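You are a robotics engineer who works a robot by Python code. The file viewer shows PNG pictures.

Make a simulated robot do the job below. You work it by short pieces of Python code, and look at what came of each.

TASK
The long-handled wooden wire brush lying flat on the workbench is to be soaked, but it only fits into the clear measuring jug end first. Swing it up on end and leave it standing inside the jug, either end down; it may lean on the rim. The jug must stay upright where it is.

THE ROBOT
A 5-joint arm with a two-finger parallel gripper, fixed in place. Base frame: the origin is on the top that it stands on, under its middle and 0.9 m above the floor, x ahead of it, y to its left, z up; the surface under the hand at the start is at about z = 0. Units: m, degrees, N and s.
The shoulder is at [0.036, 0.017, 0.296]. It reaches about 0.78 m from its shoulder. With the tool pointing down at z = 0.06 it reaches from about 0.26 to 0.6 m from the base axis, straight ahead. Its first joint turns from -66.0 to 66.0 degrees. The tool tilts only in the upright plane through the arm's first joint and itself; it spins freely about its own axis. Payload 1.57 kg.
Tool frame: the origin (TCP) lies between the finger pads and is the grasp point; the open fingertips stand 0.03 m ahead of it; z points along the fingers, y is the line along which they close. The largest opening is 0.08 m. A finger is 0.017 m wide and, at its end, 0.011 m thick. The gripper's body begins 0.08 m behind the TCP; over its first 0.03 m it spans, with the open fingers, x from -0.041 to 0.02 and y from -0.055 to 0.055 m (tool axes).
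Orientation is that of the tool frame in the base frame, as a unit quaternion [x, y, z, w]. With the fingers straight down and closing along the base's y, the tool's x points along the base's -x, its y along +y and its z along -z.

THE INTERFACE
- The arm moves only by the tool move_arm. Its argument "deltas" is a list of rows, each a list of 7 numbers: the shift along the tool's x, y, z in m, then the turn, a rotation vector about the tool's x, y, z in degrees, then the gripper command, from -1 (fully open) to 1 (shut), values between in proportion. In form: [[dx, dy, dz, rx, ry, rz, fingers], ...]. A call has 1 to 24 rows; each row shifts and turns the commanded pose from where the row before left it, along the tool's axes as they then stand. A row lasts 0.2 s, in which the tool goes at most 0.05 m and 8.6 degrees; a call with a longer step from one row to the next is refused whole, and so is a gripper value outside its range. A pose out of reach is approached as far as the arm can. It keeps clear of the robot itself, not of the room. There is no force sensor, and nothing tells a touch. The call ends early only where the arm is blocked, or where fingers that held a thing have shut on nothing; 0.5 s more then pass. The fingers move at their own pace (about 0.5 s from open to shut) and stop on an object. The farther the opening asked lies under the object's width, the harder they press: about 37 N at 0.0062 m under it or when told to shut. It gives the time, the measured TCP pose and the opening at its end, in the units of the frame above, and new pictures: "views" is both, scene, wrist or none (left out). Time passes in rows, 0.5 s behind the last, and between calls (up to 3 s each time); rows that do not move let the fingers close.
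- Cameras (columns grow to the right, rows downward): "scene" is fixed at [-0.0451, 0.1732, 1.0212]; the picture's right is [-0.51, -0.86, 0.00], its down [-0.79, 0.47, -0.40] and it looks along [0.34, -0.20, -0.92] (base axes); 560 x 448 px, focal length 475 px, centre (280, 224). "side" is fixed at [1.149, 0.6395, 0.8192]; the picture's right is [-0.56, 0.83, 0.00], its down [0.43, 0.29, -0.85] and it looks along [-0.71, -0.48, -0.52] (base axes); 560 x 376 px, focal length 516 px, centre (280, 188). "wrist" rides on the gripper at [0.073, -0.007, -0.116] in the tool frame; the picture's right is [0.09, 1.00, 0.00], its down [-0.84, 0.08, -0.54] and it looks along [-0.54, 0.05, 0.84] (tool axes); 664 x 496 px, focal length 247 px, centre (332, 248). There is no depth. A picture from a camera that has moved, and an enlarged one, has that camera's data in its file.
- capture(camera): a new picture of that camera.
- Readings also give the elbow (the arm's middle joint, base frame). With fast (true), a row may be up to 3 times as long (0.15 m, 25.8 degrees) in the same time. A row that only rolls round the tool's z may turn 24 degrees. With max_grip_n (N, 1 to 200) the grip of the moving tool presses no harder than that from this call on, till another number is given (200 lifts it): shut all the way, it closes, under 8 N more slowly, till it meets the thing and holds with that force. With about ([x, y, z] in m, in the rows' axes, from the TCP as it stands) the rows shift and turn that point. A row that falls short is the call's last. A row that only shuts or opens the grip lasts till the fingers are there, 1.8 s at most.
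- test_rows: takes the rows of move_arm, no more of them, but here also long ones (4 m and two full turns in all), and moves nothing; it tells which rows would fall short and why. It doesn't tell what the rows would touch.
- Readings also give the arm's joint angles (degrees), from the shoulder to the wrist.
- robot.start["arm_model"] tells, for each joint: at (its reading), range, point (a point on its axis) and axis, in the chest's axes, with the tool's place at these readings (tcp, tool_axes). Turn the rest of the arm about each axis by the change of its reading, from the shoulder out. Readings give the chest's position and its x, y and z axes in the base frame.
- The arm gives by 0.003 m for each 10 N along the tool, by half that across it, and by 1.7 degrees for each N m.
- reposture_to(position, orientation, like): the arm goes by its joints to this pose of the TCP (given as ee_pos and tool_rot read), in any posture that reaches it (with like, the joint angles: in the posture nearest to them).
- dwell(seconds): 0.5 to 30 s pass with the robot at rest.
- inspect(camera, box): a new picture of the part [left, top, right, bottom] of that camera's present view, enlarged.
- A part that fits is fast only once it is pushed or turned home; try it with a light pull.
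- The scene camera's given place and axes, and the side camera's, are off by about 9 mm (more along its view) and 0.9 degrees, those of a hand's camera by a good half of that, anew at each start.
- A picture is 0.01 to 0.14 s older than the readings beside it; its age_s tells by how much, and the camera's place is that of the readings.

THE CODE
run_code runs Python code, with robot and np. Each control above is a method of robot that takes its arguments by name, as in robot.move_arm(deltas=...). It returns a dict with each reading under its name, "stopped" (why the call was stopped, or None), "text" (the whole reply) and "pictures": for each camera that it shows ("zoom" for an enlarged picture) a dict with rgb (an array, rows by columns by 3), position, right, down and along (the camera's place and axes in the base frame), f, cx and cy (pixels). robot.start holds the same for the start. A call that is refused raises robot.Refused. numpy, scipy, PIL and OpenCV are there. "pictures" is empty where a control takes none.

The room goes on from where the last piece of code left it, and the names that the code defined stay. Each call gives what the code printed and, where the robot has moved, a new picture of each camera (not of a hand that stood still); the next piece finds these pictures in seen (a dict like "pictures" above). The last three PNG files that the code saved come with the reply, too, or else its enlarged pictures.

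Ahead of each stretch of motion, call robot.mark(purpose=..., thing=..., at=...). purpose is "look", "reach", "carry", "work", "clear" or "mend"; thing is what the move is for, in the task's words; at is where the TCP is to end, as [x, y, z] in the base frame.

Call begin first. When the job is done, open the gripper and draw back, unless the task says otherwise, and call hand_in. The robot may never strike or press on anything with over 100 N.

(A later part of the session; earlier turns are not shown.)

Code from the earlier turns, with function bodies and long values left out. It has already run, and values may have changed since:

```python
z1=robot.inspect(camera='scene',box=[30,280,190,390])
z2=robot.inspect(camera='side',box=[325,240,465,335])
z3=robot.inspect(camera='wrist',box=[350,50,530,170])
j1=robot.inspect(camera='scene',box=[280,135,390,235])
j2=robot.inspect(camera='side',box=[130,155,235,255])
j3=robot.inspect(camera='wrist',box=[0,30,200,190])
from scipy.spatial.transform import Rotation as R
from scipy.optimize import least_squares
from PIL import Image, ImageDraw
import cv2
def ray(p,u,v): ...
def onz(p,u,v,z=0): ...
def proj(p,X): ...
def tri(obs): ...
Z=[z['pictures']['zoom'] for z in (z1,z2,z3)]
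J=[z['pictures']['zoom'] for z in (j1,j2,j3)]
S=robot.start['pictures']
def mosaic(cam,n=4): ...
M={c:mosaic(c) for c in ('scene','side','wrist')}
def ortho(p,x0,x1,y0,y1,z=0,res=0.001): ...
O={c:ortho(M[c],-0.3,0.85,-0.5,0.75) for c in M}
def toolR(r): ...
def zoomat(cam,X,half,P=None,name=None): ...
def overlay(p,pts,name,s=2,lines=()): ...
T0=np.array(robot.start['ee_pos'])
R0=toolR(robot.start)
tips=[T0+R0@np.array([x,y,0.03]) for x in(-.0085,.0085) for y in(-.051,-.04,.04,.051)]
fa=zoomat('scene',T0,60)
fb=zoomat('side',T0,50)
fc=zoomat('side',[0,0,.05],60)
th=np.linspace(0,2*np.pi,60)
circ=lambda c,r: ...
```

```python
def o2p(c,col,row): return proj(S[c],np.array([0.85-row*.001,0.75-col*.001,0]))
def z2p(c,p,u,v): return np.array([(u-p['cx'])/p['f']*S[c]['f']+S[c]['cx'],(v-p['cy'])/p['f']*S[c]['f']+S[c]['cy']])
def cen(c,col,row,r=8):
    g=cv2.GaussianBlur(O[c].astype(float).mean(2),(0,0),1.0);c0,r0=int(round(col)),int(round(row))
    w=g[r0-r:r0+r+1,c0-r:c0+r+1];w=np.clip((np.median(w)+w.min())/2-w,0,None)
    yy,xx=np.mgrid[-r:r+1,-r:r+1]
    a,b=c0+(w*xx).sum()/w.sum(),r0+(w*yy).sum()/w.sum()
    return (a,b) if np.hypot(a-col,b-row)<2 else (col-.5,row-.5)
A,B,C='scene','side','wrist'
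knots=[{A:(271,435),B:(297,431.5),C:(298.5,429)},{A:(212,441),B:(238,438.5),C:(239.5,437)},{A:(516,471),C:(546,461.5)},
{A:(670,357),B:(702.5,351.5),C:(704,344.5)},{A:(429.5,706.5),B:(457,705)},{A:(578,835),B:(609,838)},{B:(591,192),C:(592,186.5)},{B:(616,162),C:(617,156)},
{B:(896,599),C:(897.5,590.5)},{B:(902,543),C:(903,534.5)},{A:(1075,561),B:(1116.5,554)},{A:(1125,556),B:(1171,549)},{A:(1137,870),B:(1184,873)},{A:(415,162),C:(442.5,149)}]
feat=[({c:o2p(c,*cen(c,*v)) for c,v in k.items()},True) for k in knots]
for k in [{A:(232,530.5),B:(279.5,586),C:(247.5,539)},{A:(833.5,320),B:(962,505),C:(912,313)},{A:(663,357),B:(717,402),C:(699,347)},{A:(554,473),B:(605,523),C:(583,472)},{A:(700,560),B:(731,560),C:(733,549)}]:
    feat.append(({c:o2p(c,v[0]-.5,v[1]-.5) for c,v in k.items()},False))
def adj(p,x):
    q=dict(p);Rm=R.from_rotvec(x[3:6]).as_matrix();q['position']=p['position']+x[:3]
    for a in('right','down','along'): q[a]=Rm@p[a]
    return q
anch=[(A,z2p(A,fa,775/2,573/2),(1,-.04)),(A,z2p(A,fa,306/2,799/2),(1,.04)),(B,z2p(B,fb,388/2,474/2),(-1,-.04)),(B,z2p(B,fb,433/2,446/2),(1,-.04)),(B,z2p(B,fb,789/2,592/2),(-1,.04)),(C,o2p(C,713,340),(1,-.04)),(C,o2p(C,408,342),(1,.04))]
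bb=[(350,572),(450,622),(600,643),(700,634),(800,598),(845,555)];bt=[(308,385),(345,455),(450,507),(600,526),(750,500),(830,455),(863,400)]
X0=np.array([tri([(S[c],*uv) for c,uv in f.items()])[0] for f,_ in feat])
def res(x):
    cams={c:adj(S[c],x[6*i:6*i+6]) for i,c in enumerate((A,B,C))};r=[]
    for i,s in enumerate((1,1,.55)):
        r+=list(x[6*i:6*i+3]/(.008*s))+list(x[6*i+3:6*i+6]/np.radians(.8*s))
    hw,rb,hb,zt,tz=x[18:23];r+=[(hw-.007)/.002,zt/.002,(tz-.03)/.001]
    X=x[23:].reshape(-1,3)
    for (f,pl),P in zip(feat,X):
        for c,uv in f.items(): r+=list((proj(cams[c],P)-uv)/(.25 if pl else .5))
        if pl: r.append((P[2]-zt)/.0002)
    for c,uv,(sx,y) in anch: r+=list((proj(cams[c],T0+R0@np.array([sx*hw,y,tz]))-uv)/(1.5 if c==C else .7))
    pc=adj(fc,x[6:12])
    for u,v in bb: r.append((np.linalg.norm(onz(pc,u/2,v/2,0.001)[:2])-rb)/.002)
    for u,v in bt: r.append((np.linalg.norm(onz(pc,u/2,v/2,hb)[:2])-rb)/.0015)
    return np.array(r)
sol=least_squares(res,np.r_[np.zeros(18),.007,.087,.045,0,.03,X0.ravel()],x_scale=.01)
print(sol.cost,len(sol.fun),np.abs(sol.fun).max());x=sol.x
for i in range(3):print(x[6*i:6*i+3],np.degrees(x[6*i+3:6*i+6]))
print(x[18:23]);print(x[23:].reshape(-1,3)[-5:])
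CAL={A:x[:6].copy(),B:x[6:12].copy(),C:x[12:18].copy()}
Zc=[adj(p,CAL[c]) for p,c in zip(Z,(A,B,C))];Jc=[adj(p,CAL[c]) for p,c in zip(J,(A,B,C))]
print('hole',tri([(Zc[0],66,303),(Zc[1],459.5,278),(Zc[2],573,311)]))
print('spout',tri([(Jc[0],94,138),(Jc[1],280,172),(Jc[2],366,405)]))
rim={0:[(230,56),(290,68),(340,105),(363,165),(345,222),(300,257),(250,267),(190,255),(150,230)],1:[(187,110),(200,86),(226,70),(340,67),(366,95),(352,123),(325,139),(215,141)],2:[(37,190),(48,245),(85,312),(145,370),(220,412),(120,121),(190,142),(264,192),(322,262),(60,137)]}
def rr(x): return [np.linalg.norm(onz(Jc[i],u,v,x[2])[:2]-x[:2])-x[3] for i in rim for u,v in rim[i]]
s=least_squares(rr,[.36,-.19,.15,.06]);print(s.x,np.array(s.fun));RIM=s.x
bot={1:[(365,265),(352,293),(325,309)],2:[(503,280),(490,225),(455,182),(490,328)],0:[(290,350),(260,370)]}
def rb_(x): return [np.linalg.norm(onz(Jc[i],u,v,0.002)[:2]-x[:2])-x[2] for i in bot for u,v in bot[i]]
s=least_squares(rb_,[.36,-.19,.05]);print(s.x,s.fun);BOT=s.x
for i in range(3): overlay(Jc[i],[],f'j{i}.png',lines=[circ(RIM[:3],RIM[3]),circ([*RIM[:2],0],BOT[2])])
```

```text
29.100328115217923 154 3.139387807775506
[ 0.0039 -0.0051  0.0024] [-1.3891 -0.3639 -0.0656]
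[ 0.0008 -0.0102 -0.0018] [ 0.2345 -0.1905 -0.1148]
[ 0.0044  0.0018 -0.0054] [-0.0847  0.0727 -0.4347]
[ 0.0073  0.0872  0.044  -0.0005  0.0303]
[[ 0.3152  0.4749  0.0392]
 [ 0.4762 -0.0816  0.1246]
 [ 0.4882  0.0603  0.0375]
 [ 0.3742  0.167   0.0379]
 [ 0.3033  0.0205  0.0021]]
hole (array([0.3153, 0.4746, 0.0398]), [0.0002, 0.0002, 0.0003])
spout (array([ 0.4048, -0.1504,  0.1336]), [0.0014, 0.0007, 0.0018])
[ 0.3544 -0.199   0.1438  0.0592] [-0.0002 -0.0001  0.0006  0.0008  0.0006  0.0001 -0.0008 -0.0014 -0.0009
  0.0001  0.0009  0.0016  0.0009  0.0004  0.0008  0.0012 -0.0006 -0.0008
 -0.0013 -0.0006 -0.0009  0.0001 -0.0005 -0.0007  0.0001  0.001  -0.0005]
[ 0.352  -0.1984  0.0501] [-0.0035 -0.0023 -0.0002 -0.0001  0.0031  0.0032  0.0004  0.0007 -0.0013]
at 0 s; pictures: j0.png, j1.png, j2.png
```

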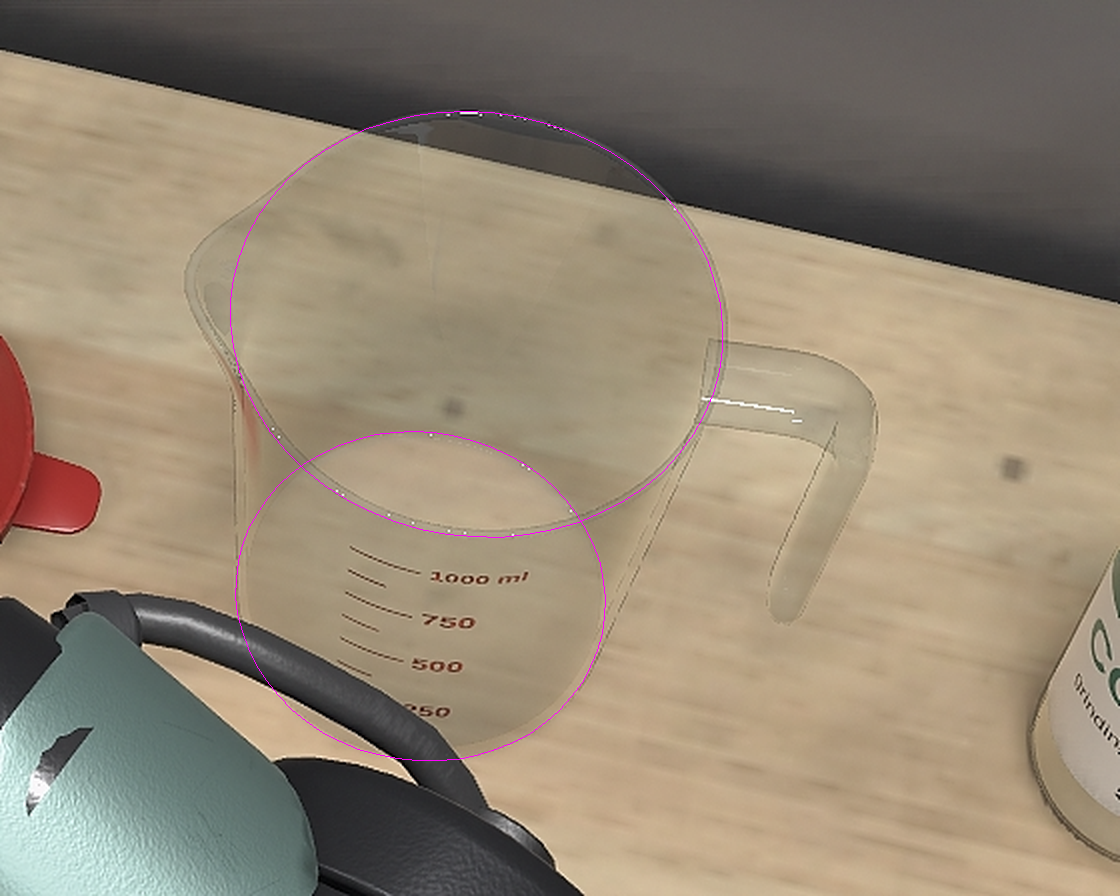

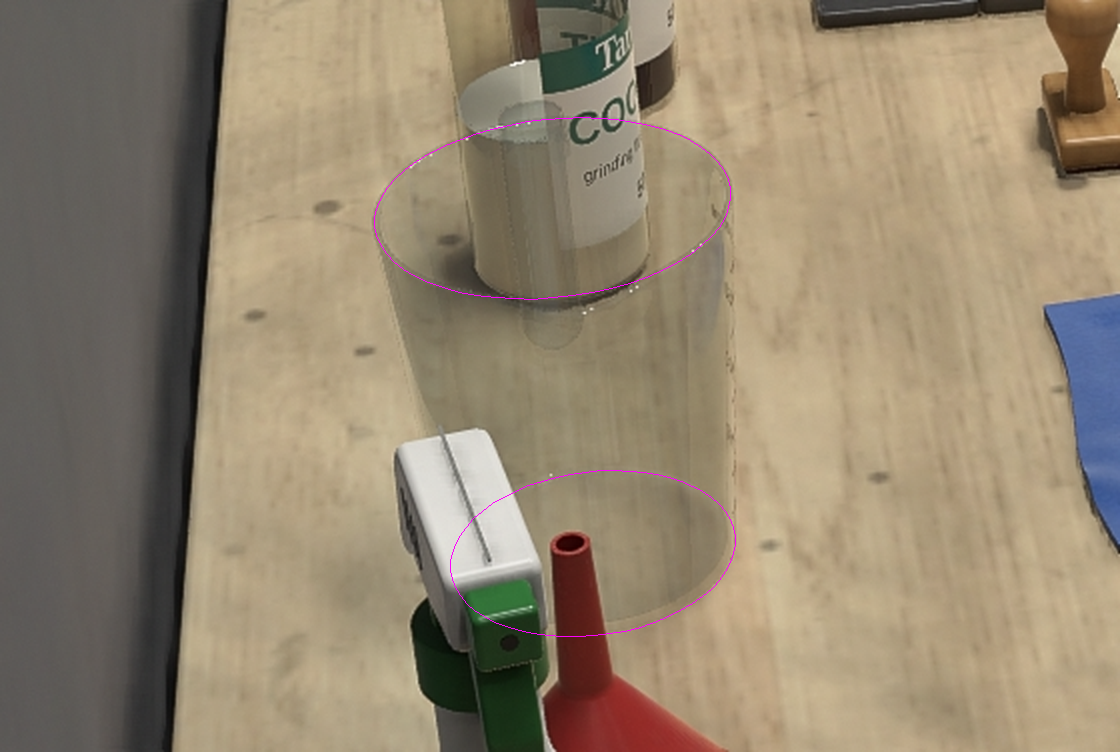

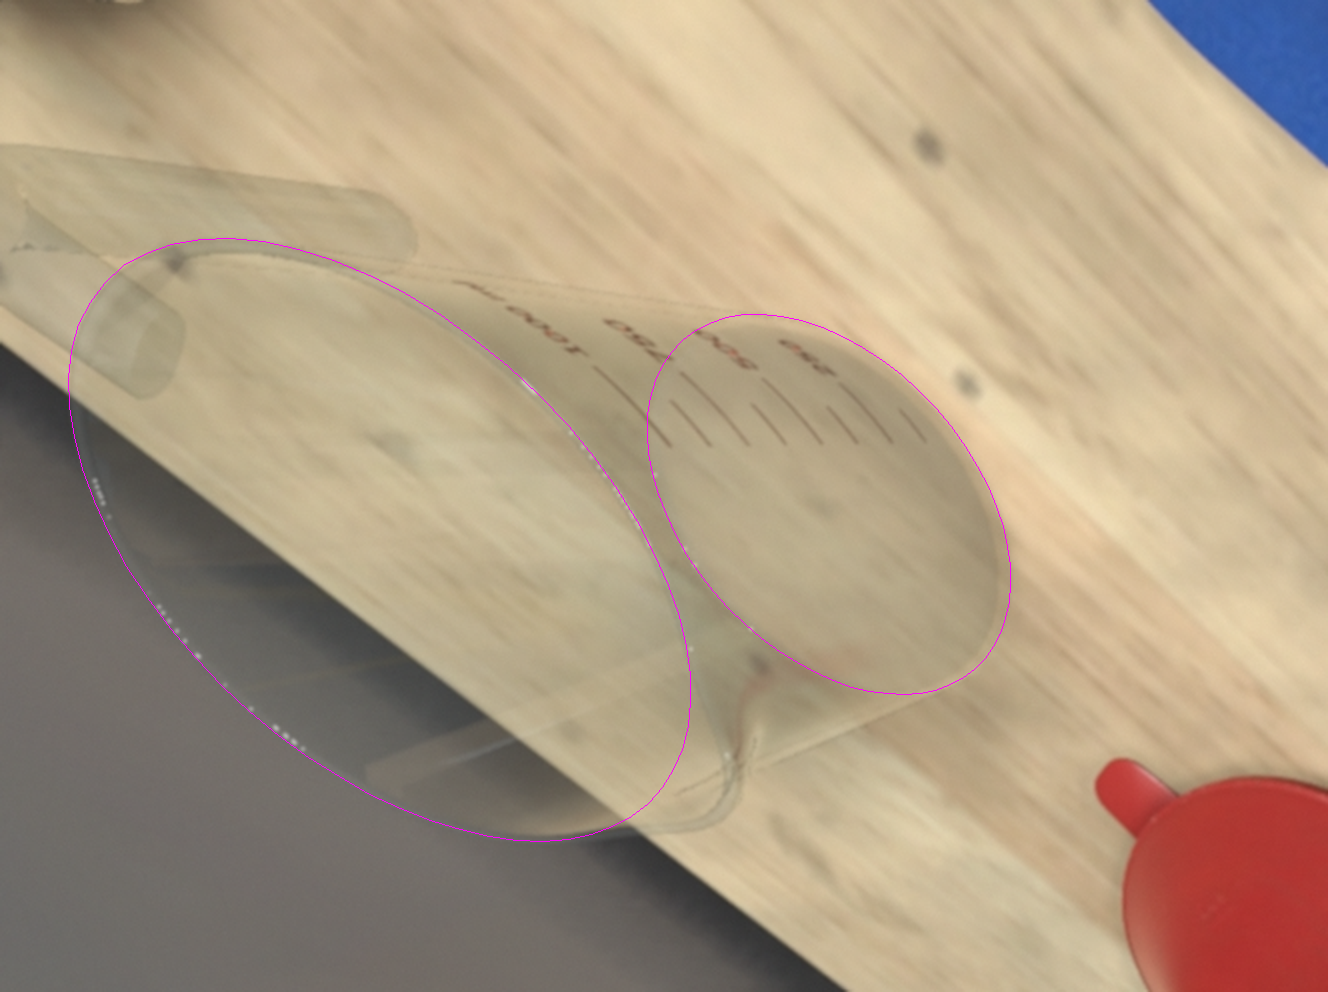

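```python
Mc={c:adj(M[c],CAL[c]) for c in M};Sc={c:adj(S[c],CAL[c]) for c in S}
ims=[]
for p in Zc:
    im=Image.fromarray(ortho(p,0.24,0.35,0.2,0.5,z=0.032,res=0.00025));d=ImageDraw.Draw(im)
    for y in np.arange(.2,.501,.02): d.line([((.5-y)/.00025,0),((.5-y)/.00025,12)],fill='red');d.text(((.5-y)/.00025+2,10),f'{y:.2f}',fill='red')
    for xx in np.arange(.24,.351,.02): d.line([(0,(.35-xx)/.00025),(12,(.35-xx)/.00025)],fill='red');d.text((14,(.35-xx)/.00025),f'{xx:.2f}',fill='red')
    ims.append(np.array(im))
Image.fromarray(np.vstack(ims)).save('br.png')
for a in [(727,78),(1249,600),(177,446),(700,975)]: print('edge',onz(Sc[B],*o2p(B,*a)))
print('nozzle',tri([(Sc[A],284/2,183/2),(Sc[B],345/2,480/2),(Sc[C],513/2,676/2)]))
print('spray back',tri([(Sc[A],378/2,195/2),(Sc[B],335/2,427/2)]))
print('cool',tri([(Sc[A],849/2,360/2),(Sc[B],353/2,264/2)]))
print('cam post',tri([(Sc[A],610/2,820/2),(Sc[B],722/2,295/2)]))
zb=robot.inspect(camera='side',box=[330,250,410,304])['pictures']['zoom']
overlay(zb,[],'zb.png')
```

```text
edge [0.7767 0.021  0.    ]
edge [ 0.2614 -0.4911  0.    ]
edge [0.4114 0.5679 0.    ]
edge [-0.1098  0.0516  0.    ]
nozzle (array([0.6458, 0.0682, 0.2573]), [0.0012, 0.0028, 0.0017])
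spray back (array([ 0.5864, -0.0062,  0.2542]), [0.0006, 0.0006])
cool (array([ 0.2145, -0.3417,  0.1905]), [0.0005, 0.0005])
cam post (array([-0.0335,  0.1022,  0.1648]), [0.0074, 0.0074])
at 0 s; pictures: br.png, zb.png
```

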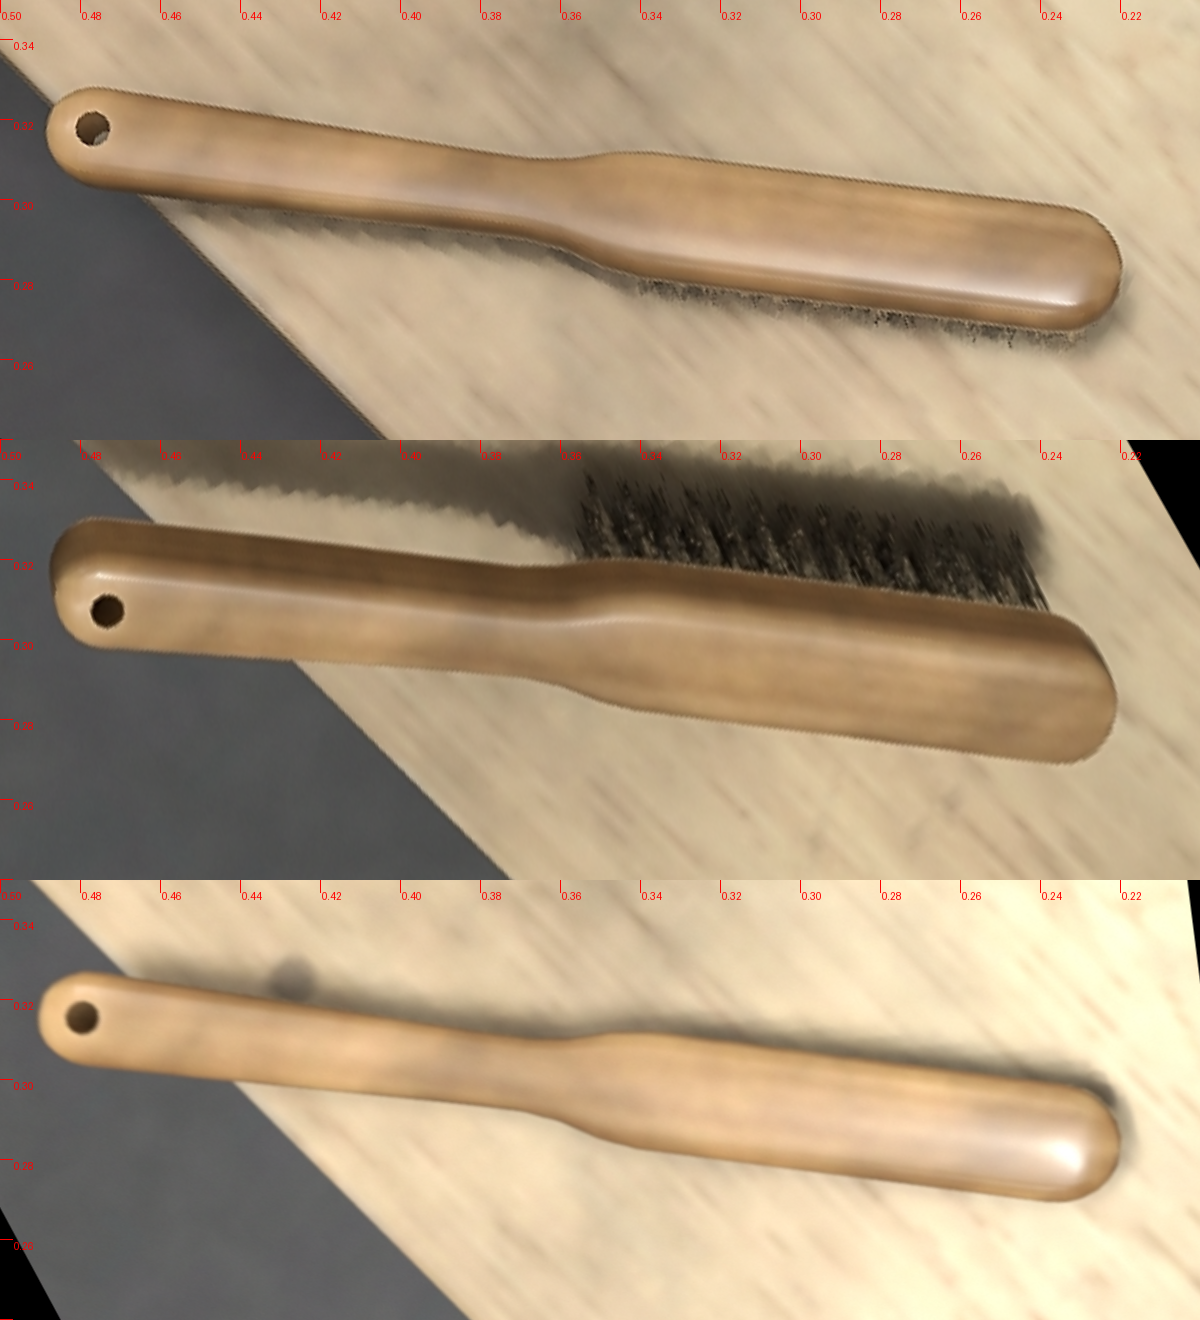

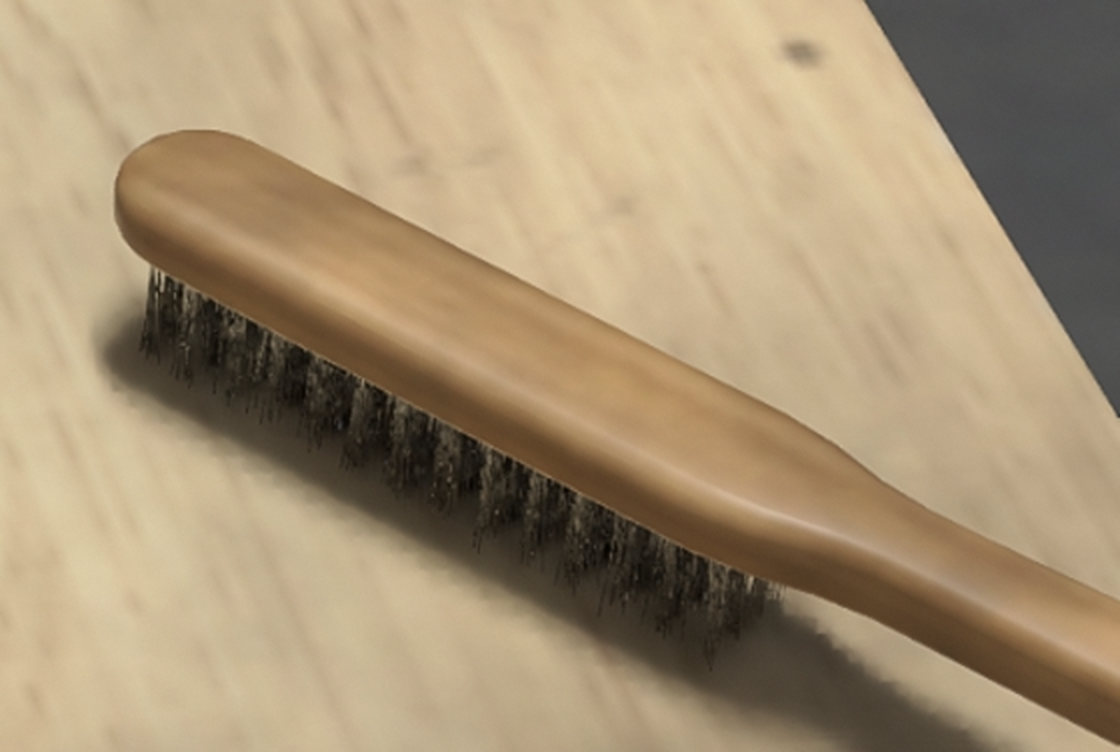

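```python
AM=robot.start['arm_model'];CH=np.array(robot.start['chest position'])
def Rof(az,pitch,roll):
    # pitch: degrees of tool z below the horizontal; roll = last joint
    return (R.from_euler('z',az,degrees=True)*R.from_euler('y',90+pitch,degrees=True)*R.from_euler('z',roll,degrees=True)).as_matrix()
def pose(c):
    az,r,z,pitch,roll=c;a=np.radians(az)
    return np.array([r*np.cos(a),r*np.sin(a),z]),Rof(az,pitch,roll)
def cfg(P,Rm):
    az=np.degrees(np.arctan2(P[1],P[0]));zz=R.from_euler('z',-az,degrees=True).apply(Rm[:,2])
    pitch=np.degrees(np.arctan2(-zz[2],zz[0]));D=Rof(az,pitch,0).T@Rm
    return np.array([az,np.hypot(P[0],P[1]),P[2],pitch,np.degrees(np.arctan2(D[1,0],D[0,0]))])
L1,L2,L3=.2587,.3034,.215
def ik(c):
    az,r,z,p,roll=c;w=np.array([r-L3*np.cos(np.radians(p))-.04,z+L3*np.sin(np.radians(p))-.296]);D=np.linalg.norm(w)
    e=np.degrees(np.arccos((D*D-L1*L1-L2*L2)/(2*L1*L2)));el=np.degrees(np.arctan2(w[1],w[0])+np.arccos((L1*L1+D*D-L2*L2)/(2*L1*D)))
    q2=8.18+76.53-el;q4=e+71.31-61.51
    return np.array([-az,q2,q4,90+p-q2-q4,roll])
def rows_of(P,Rm,poses,g):
    rows=[];g=np.broadcast_to(g,len(poses))
    for (P2,R2),gg in zip(poses,g):
        rows.append([*map(float,Rm.T@(P2-P)),*map(float,R.from_matrix(Rm.T@R2).as_rotvec(degrees=True)),float(gg)]);P,Rm=P2,R2
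    return rows
def stats(rows):
    a=np.array(rows);return len(rows),np.linalg.norm(a[:,:3],axis=1).max(),np.linalg.norm(a[:,3:6],axis=1).max()
c0=cfg(T0,R0);print(c0,ik(c0))
HEAD=np.array([.2828,.2205]);END=np.array([.3163,.4875]);bd=(END-HEAD)/np.linalg.norm(END-HEAD);print(np.linalg.norm(END-HEAD))
sg=.205;G=HEAD+sg*bd;azg=np.degrees(np.arctan2(G[1],G[0]));rollg=azg-np.degrees(np.arctan2(bd[1],bd[0]))
cg=np.array([azg,np.linalg.norm(G),.038,90,rollg]);print(G,cg,ik(cg))
JC=np.array([.3538,-.1988]);rj=np.linalg.norm(JC);azj=np.degrees(np.arctan2(JC[1],JC[0]))
def ctip(dr,zt,ph,s=sg,d=.006):
    a=np.radians(ph);return np.array([azj,rj+dr+s*np.sin(a)-d*np.cos(a),zt+s*np.cos(a)+d*np.sin(a),ph,0])
way=[cg+[0,0,.1,0,0],cg,cg+[0,0,.15,0,0],ctip(-.005,.18,20),ctip(-.015,.08,22),ctip(-.032,.008,24)]
for c in way: print(c,ik(c))
print(robot.test_rows(deltas=rows_of(T0,R0,[pose(c) for c in way],0))['text'])
```

```text
[25.8679  0.3933  0.4108 89.95   25.868 ] [-25.8679   8.1109  71.4738 100.3653  25.868 ]
0.2690933852773048
[0.3083 0.4239] [ 53.9703   0.5242   0.038   90.     -28.8783] [-53.9703  56.8788  70.3021  52.8192 -28.8783]
[ 53.9703   0.5242   0.138   90.     -28.8783] [-53.9703  45.4149  69.7133  64.8719 -28.8783]
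[ 53.9703   0.5242   0.038   90.     -28.8783] [-53.9703  56.8788  70.3021  52.8192 -28.8783]
[ 53.9703   0.5242   0.188   90.     -28.8783] [-53.9703  41.6125  66.1893  72.1982 -28.8783]
[-29.3316   0.4653   0.3747  20.       0.    ] [ 29.3316 -19.5427 133.      -3.4573   0.    ]
[-29.3316   0.4621   0.2723  22.       0.    ] [ 29.3316  -6.1391 142.344  -24.2049   0.    ]
[-29.3316   0.4517   0.1977  24.       0.    ] [ 29.3316   8.6263 145.5787 -40.2051   0.    ]
would fall short: row 4 (row 4: the arm can't take that pose from this posture; short by 0.594 m and 114.0 degrees; another posture of the arm reaches the last pose)
at 0 s; pictures: scene, wrist, side
```

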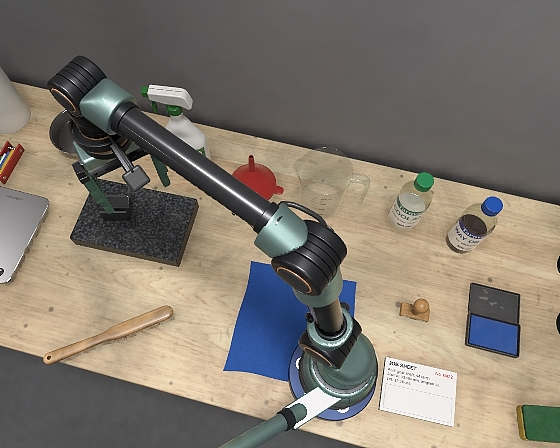

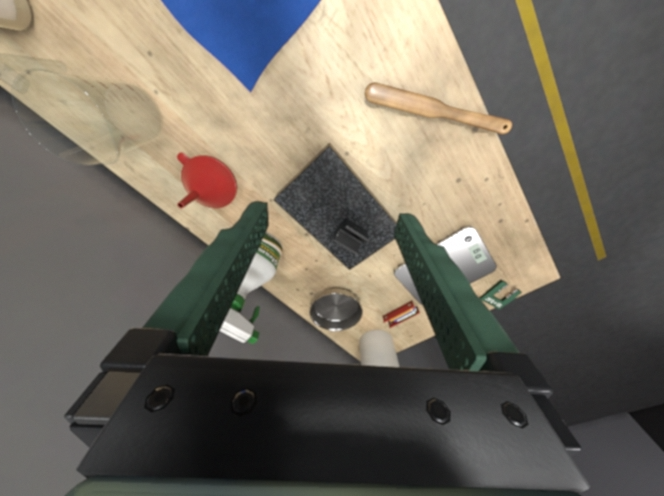

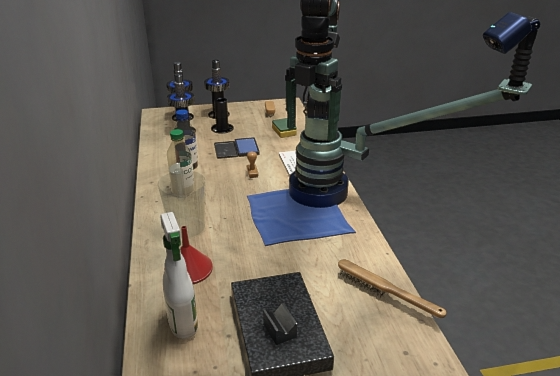

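```python
def lin(a,b,n): return [a+(b-a)*t for t in np.linspace(0,1,n+1)[1:]]
for s_,dr,ph in [(.205,-.032,24),(.205,-.032,23),(.205,-.032,22),(.205,-.025,22),(.205,-.018,20),(.205,-.036,27),(.215,-.03,23)]:
    top=ctip(-.005,.18,20,s_);fin=ctip(dr,.006,ph,s_)
    path=lin(c0,top,16)+lin(top,fin,8)
    print(s_,dr,ph,ik(fin),robot.test_rows(deltas=rows_of(T0,R0,[pose(c) for c in path],0))['text'])
print(robot.test_rows(deltas=rows_of(T0,R0,[pose(c) for c in lin(c0,cg,16)],0))['text'])
```

```text
0.205 -0.032 24 [ 29.3316   9.176  145.554  -40.73     0.    ] every row is in reach
0.205 -0.032 23 [ 29.3316   9.009  146.6067 -42.6157   0.    ] every row is in reach
0.205 -0.032 22 [ 29.3316   8.8955 147.6404 -44.5359   0.    ] would fall short: row 24 (row 24: joint 3 at its end (1 is at the shoulder); short by 0.023 m and 0.0 degrees; no clear posture reaches the last pose from here; it does with the tool turned by [7.0, 13.0, 0.0] degrees about the base axes)
0.205 -0.025 22 [ 29.3316   9.9716 146.0712 -44.0428   0.    ] every row is in reach
0.205 -0.018 20 [ 29.3316  10.9254 146.5238 -47.4492   0.    ] every row is in reach
0.205 -0.036 27 [ 29.3316   9.3248 143.2007 -35.5255   0.    ] every row is in reach
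0.215 -0.03 23 [ 29.3316   7.4199 145.3774 -39.7973   0.    ] every row is in reach
every row is in reach
at 0 s; pictures: scene, wrist, side
```

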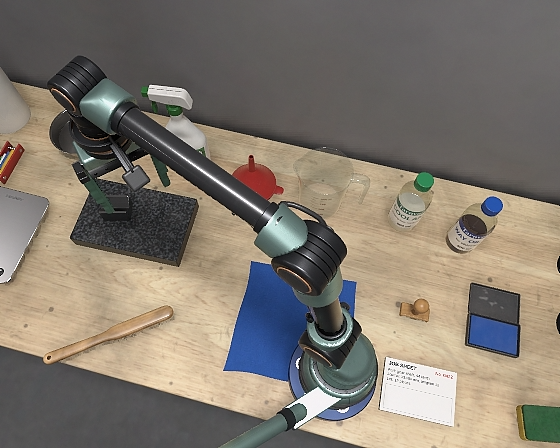

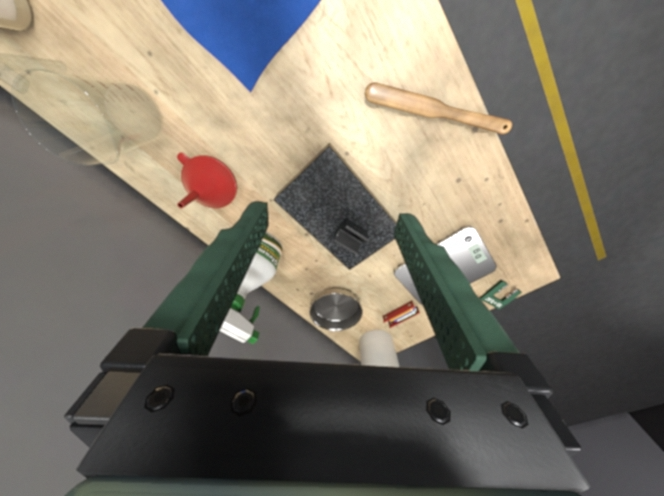

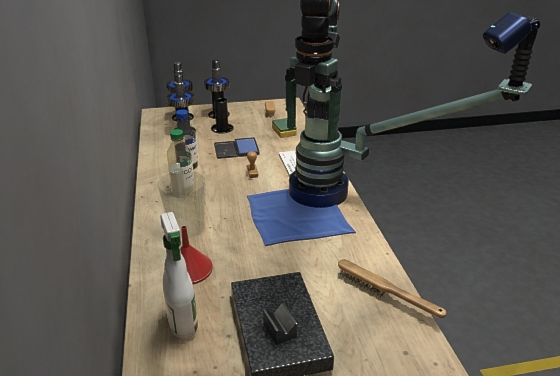

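```python
def ease(n,a=.25):
    t=np.linspace(0,1,2001);v=np.minimum(1,np.minimum(t,1-t)/a);s=np.cumsum(v);s=(s-s[0])/(s[-1]-s[0])
    return np.interp(np.linspace(0,1,n+1)[1:],t,s)
CMD=(T0,R0)
def go(poses,g,**k):
    global CMD,last
    rows=rows_of(*CMD,poses,g);print(stats(rows))
    t=robot.test_rows(deltas=rows)['text']
    assert 'every row' in t,t
    last=robot.move_arm(deltas=rows,**k);CMD=poses[-1]
    print(last['text'],last['stopped']);print('aim',CMD[0],cfg(*CMD),'is',cfg(np.array(last['ee_pos']),toolR(last)))
    return last
def bez(pts,t):
    pts=[np.array(p,float) for p in pts]
    while len(pts)>1: pts=[a+(b-a)*t for a,b in zip(pts,pts[1:])]
    return pts[0]
Pg,Rg=pose(cg);Ppre=Pg+[0,0,.062]
rv=R.from_matrix(R0.T@Rg).as_rotvec()
ts=ease(16)
poses=[(bez([T0,Ppre+[0,0,.19],Ppre],t),R0@R.from_rotvec(rv*t).as_matrix()) for t in ease(17)]
print(stats(rows_of(T0,R0,poses,0)))
robot.mark(purpose='reach',thing='wire brush',at=[float(v) for v in Pg])
go(poses,-1+.65*ease(17))
```

```text
(17, np.float64(0.038575784499039714), np.float64(6.49793246403843))
(17, np.float64(0.038575784499039714), np.float64(6.49793246403843))
time_s: 3.8
ee_pos: [0.3087, 0.4236, 0.1006]
tool_rot: [-0.662, 0.75, -0.001, -0.002]
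opening: 0.0562
joint angles: [-53.9, 49.3, 0.0, 70.7, 0.0, 60.1, -28.9]
elbow: [0.1472, 0.203, 0.444]
joints allow a turn about the tool's z of: [200.0, -140.0]
chest position: [0.0008, -0.0011, 0.2959]
chest axes: [[1.0, 0.0, 0.0], [0.0, 1.0, 0.0], [0.0, 0.0, 1.0]] None
aim [0.3083 0.4239 0.1   ] [ 53.9703   0.5242   0.1     90.     -28.8783] is [ 53.9172   0.5241   0.1006  90.2484 -28.9502]
at 4 s; pictures: scene, wrist, side
```

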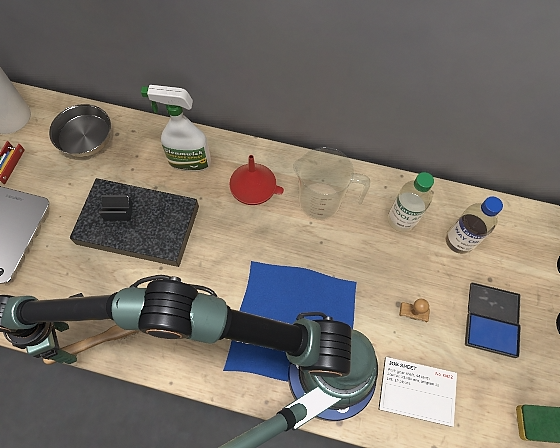

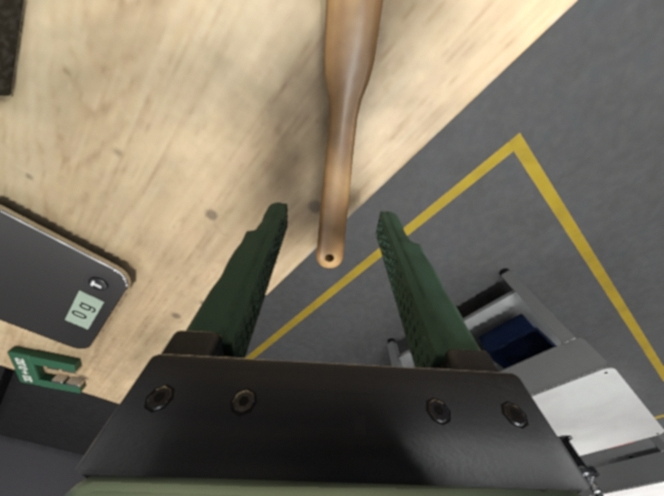

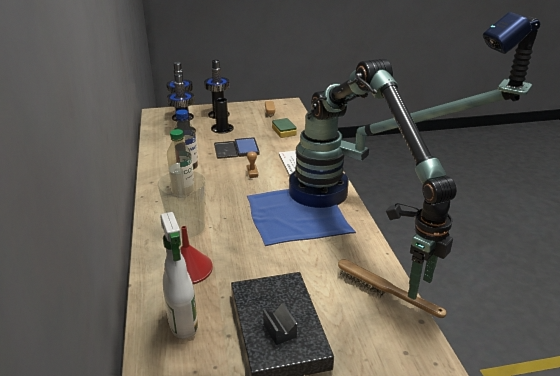

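```python
def wadj(p,r):
    D=toolR(r)@R0.T;return adj(p,np.r_[D@CAL[C][:3],D@CAL[C][3:]])
w=wadj(seen['wrist'],last)
print(onz(w,329.5,257.5,.04))
overlay(w,[[*G,.04],[.3153,.4746,.0398]],'a.png',lines=[[[*(HEAD+.08*bd),.035],[*END,.035]]])
p=adj(zoomat('side',[*G,.12],90),CAL[B]);Tn=np.array(last['ee_pos']);Rn=toolR(last)
overlay(p,[Tn+Rn@np.array([x,y,.03]) for x in(-.007,.007) for y in(-.028,.028)]+[w['position']],'b.png')
```

```text
[0.3125 0.4726 0.04  ]
at 4 s; pictures: a.png, b.png
```

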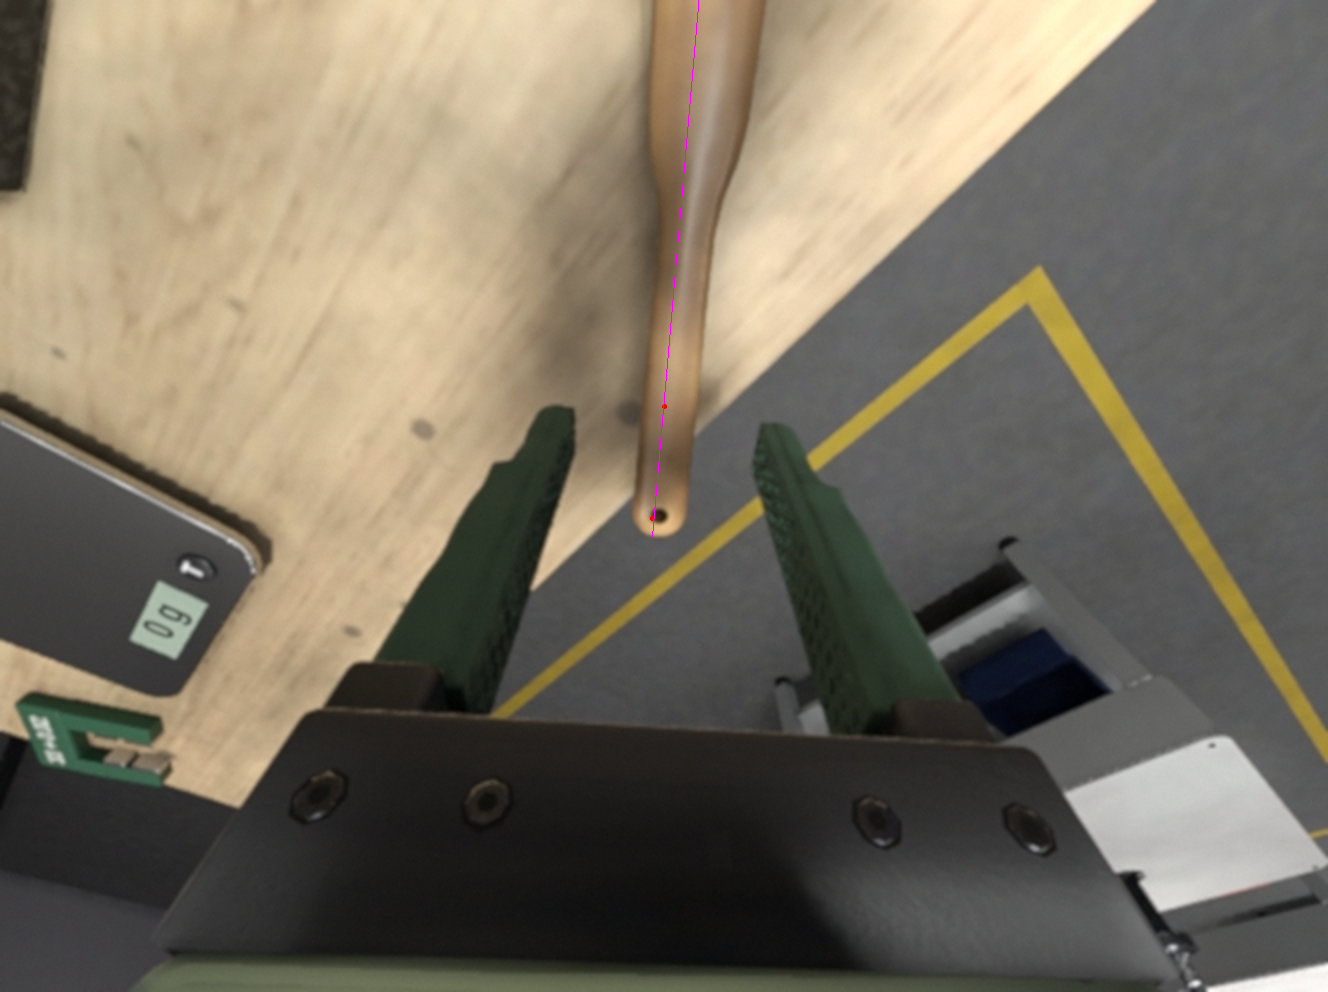

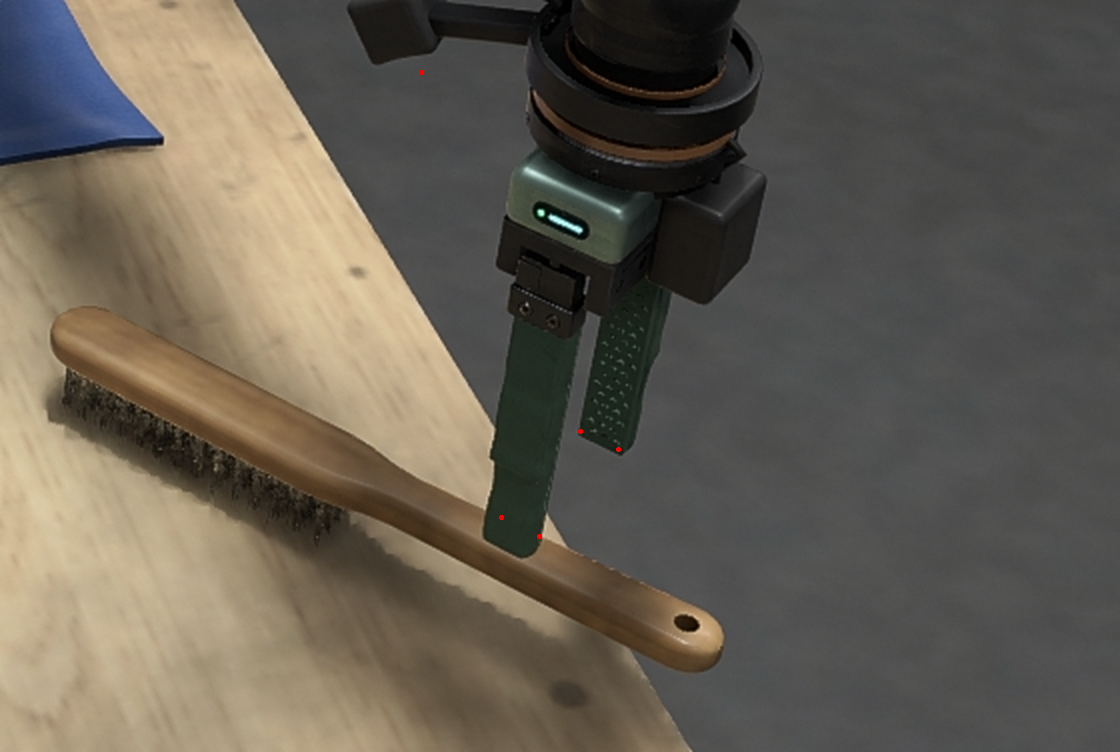

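```python
Pg2=Pg+Rg@np.array([0,.002,0])
poses=[(Ppre+(Pg2-Ppre)*t,Rg) for t in ease(5,.4)]+[(Pg2,Rg)]*4
robot.mark(purpose='reach',thing='wire brush',at=[float(v) for v in Pg2])
go(poses,[-.35]*6+[1]*3)
Tn=np.array(last['ee_pos']);Rn=toolR(last)
p=adj(zoomat('side',[*G,.06],90),CAL[B]);overlay(p,[Tn],'b.png')
```

```text
(9, np.float64(0.020677416559027776), np.float64(1.3073271906970882e-14))
time_s: 6.5
ee_pos: [0.3056, 0.4236, 0.0368]
tool_rot: [-0.661, 0.75, 0.0, -0.001]
opening: 0.0
joint angles: [-54.2, 56.7, 0.0, 70.7, 0.0, 52.8, -28.6]
elbow: [0.1569, 0.2171, 0.4163]
joints allow a turn about the tool's z of: [200.0, -140.0]
chest position: [0.0008, -0.0011, 0.2959]
chest axes: [[1.0, 0.0, 0.0], [0.0, 1.0, 0.0], [0.0, 0.0, 1.0]] None
aim [0.3063 0.4242 0.038 ] [ 54.1621   0.5232   0.038   90.     -28.6865] is [ 54.192    0.5223   0.0368  90.1118 -28.5896]
at 7 s; pictures: scene, wrist, side, b.png
```

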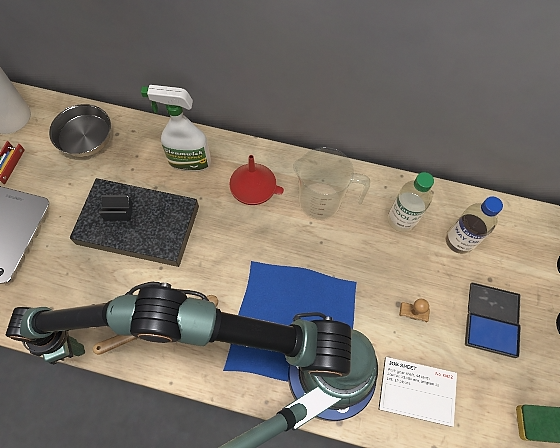

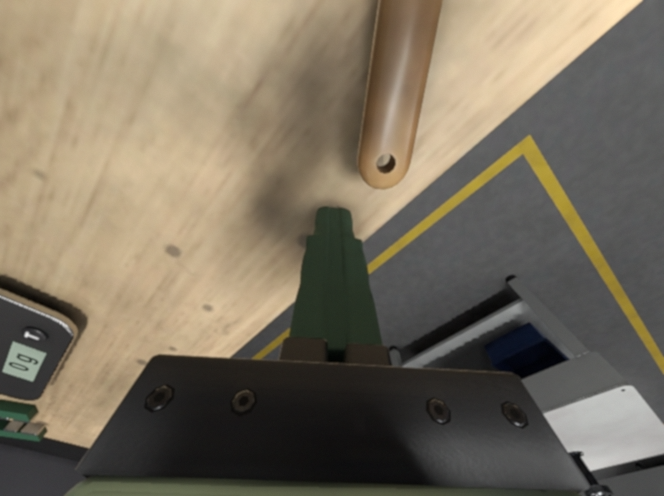

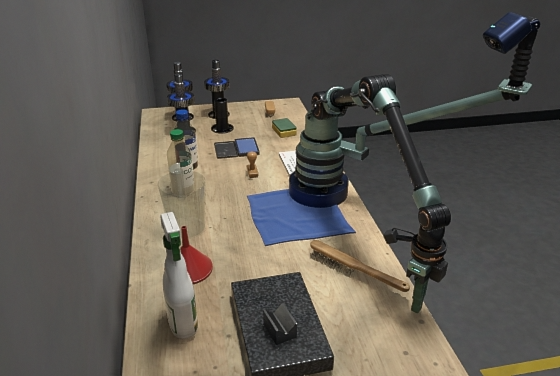

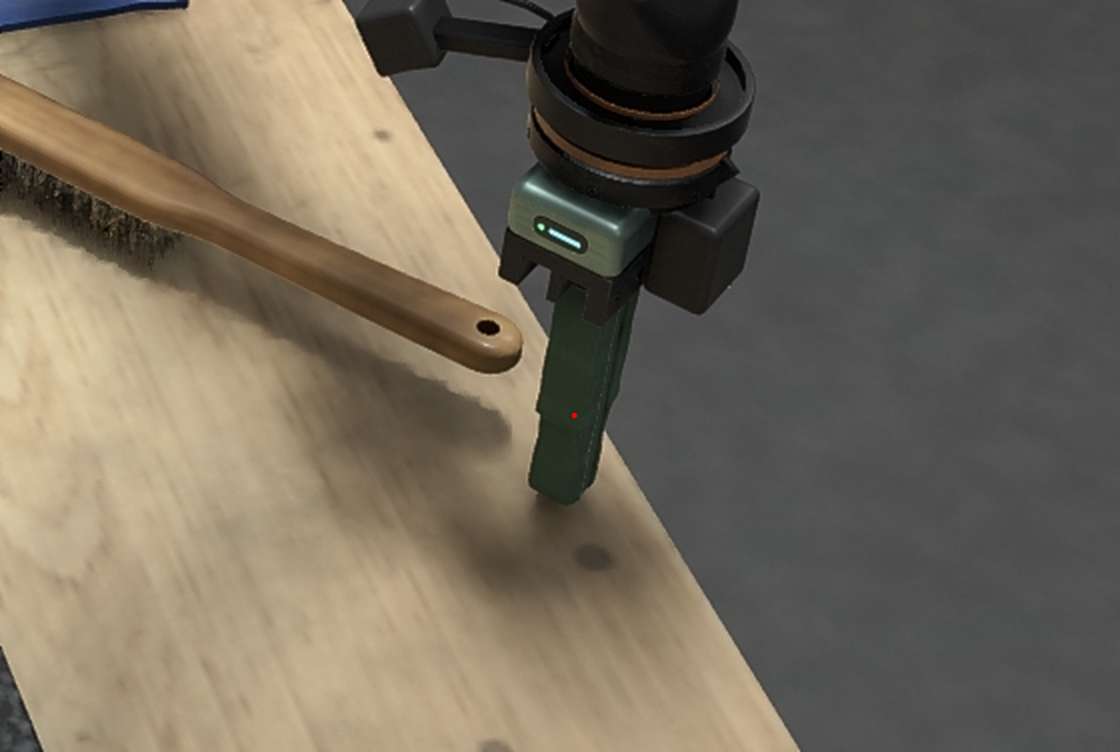

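```python
w=wadj(seen['wrist'],last)
print('hole',tri([(w,386,163),(p,488/2,327.5/2)]),onz(w,386,163,.04),onz(p,488/2,327.5/2,.04))
ps=adj(zoomat('side',[.27,.26,.03],65),CAL[B]);pc=adj(zoomat('scene',[.27,.28,.03],85),CAL[A])
def orth_fig(cams,x0,x1,y0,y1,z,name,res=.00027):
    ims=[]
    for q in cams:
        im=Image.fromarray(ortho(q,x0,x1,y0,y1,z=z,res=res));d=ImageDraw.Draw(im)
        for y in np.arange(y0,y1+.001,.02): d.line([((y1-y)/res,0),((y1-y)/res,12)],fill='red');d.text(((y1-y)/res+2,10),f'{y:.2f}',fill='red')
        for xx in np.arange(x0,x1+.001,.02): d.line([(0,(x1-xx)/res),(12,(x1-xx)/res)],fill='red');d.text((14,(x1-xx)/res),f'{xx:.2f}',fill='red')
        ims.append(np.array(im))
    Image.fromarray(np.vstack(ims)).save(name)
orth_fig([pc,ps,w],.21,.32,.12,.42,.032,'br.png',.00025)
```

```text
hole (array([0.2805, 0.382 , 0.0372]), [0.0002, 0.0002]) [0.281  0.3816 0.04  ] [0.2838 0.3828 0.04  ]
at 7 s; pictures: br.png
```

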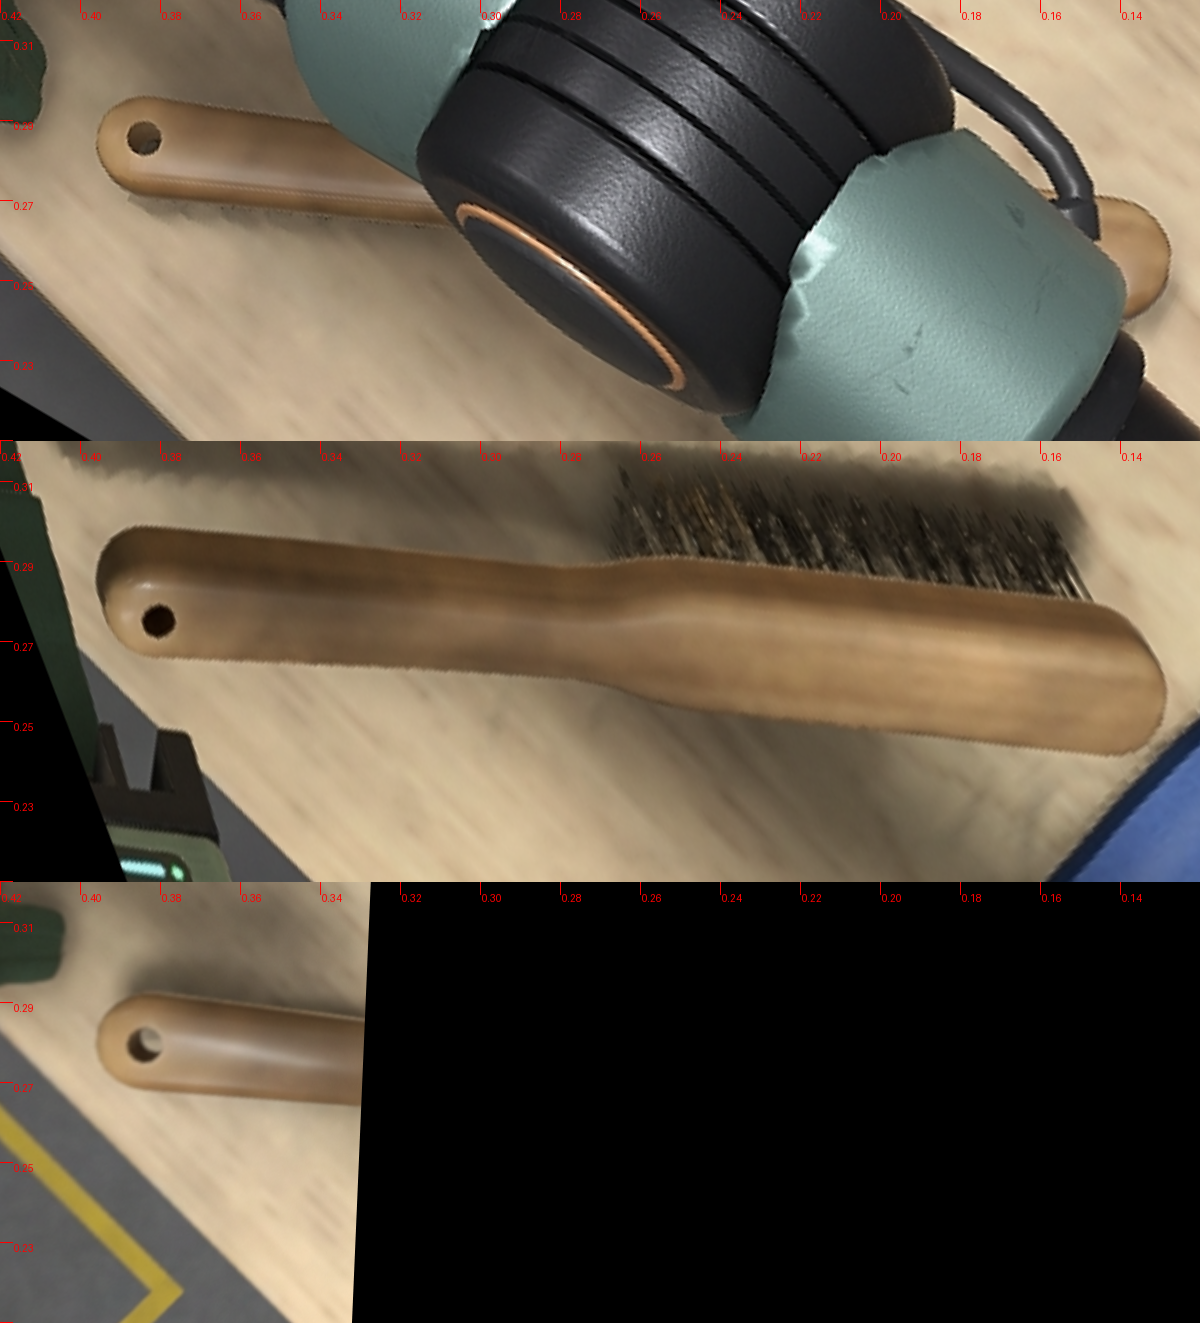

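```python
HEAD=np.array([.2535,.128]);END=np.array([.2815,.3955]);bd=(END-HEAD)/np.linalg.norm(END-HEAD)
sg=.203;G=HEAD+sg*bd;azg=np.degrees(np.arctan2(G[1],G[0]));rollg=azg-np.degrees(np.arctan2(bd[1],bd[0]))
cg=np.array([azg,np.linalg.norm(G),.039,90,rollg]);Pg,Rg=pose(cg);print(Pg,cg)
Pa,Ra=CMD;rv=R.from_matrix(Ra.T@Rg).as_rotvec()
poses=[(bez([Pa,Pa+[0,0,.075],Pg+[0,0,.06],Pg],t),Ra@R.from_rotvec(rv*t).as_matrix()) for t in ease(11)]
robot.mark(purpose='mend',thing='wire brush',at=[float(v) for v in Pg])
go(poses,-.3)
```

```text
[0.2746 0.3299 0.039 ] [ 50.2232   0.4292   0.039   90.     -33.8012]
(11, np.float64(0.01833984876140714), np.float64(0.14252981022056505))
time_s: 9.1
ee_pos: [0.2735, 0.3281, 0.0372]
tool_rot: [-0.67, 0.742, 0.0, 0.0]
opening: 0.0518
joint angles: [-50.2, 40.0, 0.0, 102.3, 0.0, 37.7, -34.0]
elbow: [0.1411, 0.1709, 0.4776]
joints allow a turn about the tool's z of: [200.0, -130.0]
chest position: [0.0008, -0.0011, 0.2959]
chest axes: [[1.0, 0.0, 0.0], [0.0, 1.0, 0.0], [0.0, 0.0, 1.0]] None
aim [0.2746 0.3299 0.039 ] [ 50.2232   0.4292   0.039   90.     -33.8012] is [ 50.1858   0.4271   0.0372  90.     -33.976 ]
at 9 s; pictures: scene, wrist, side
```

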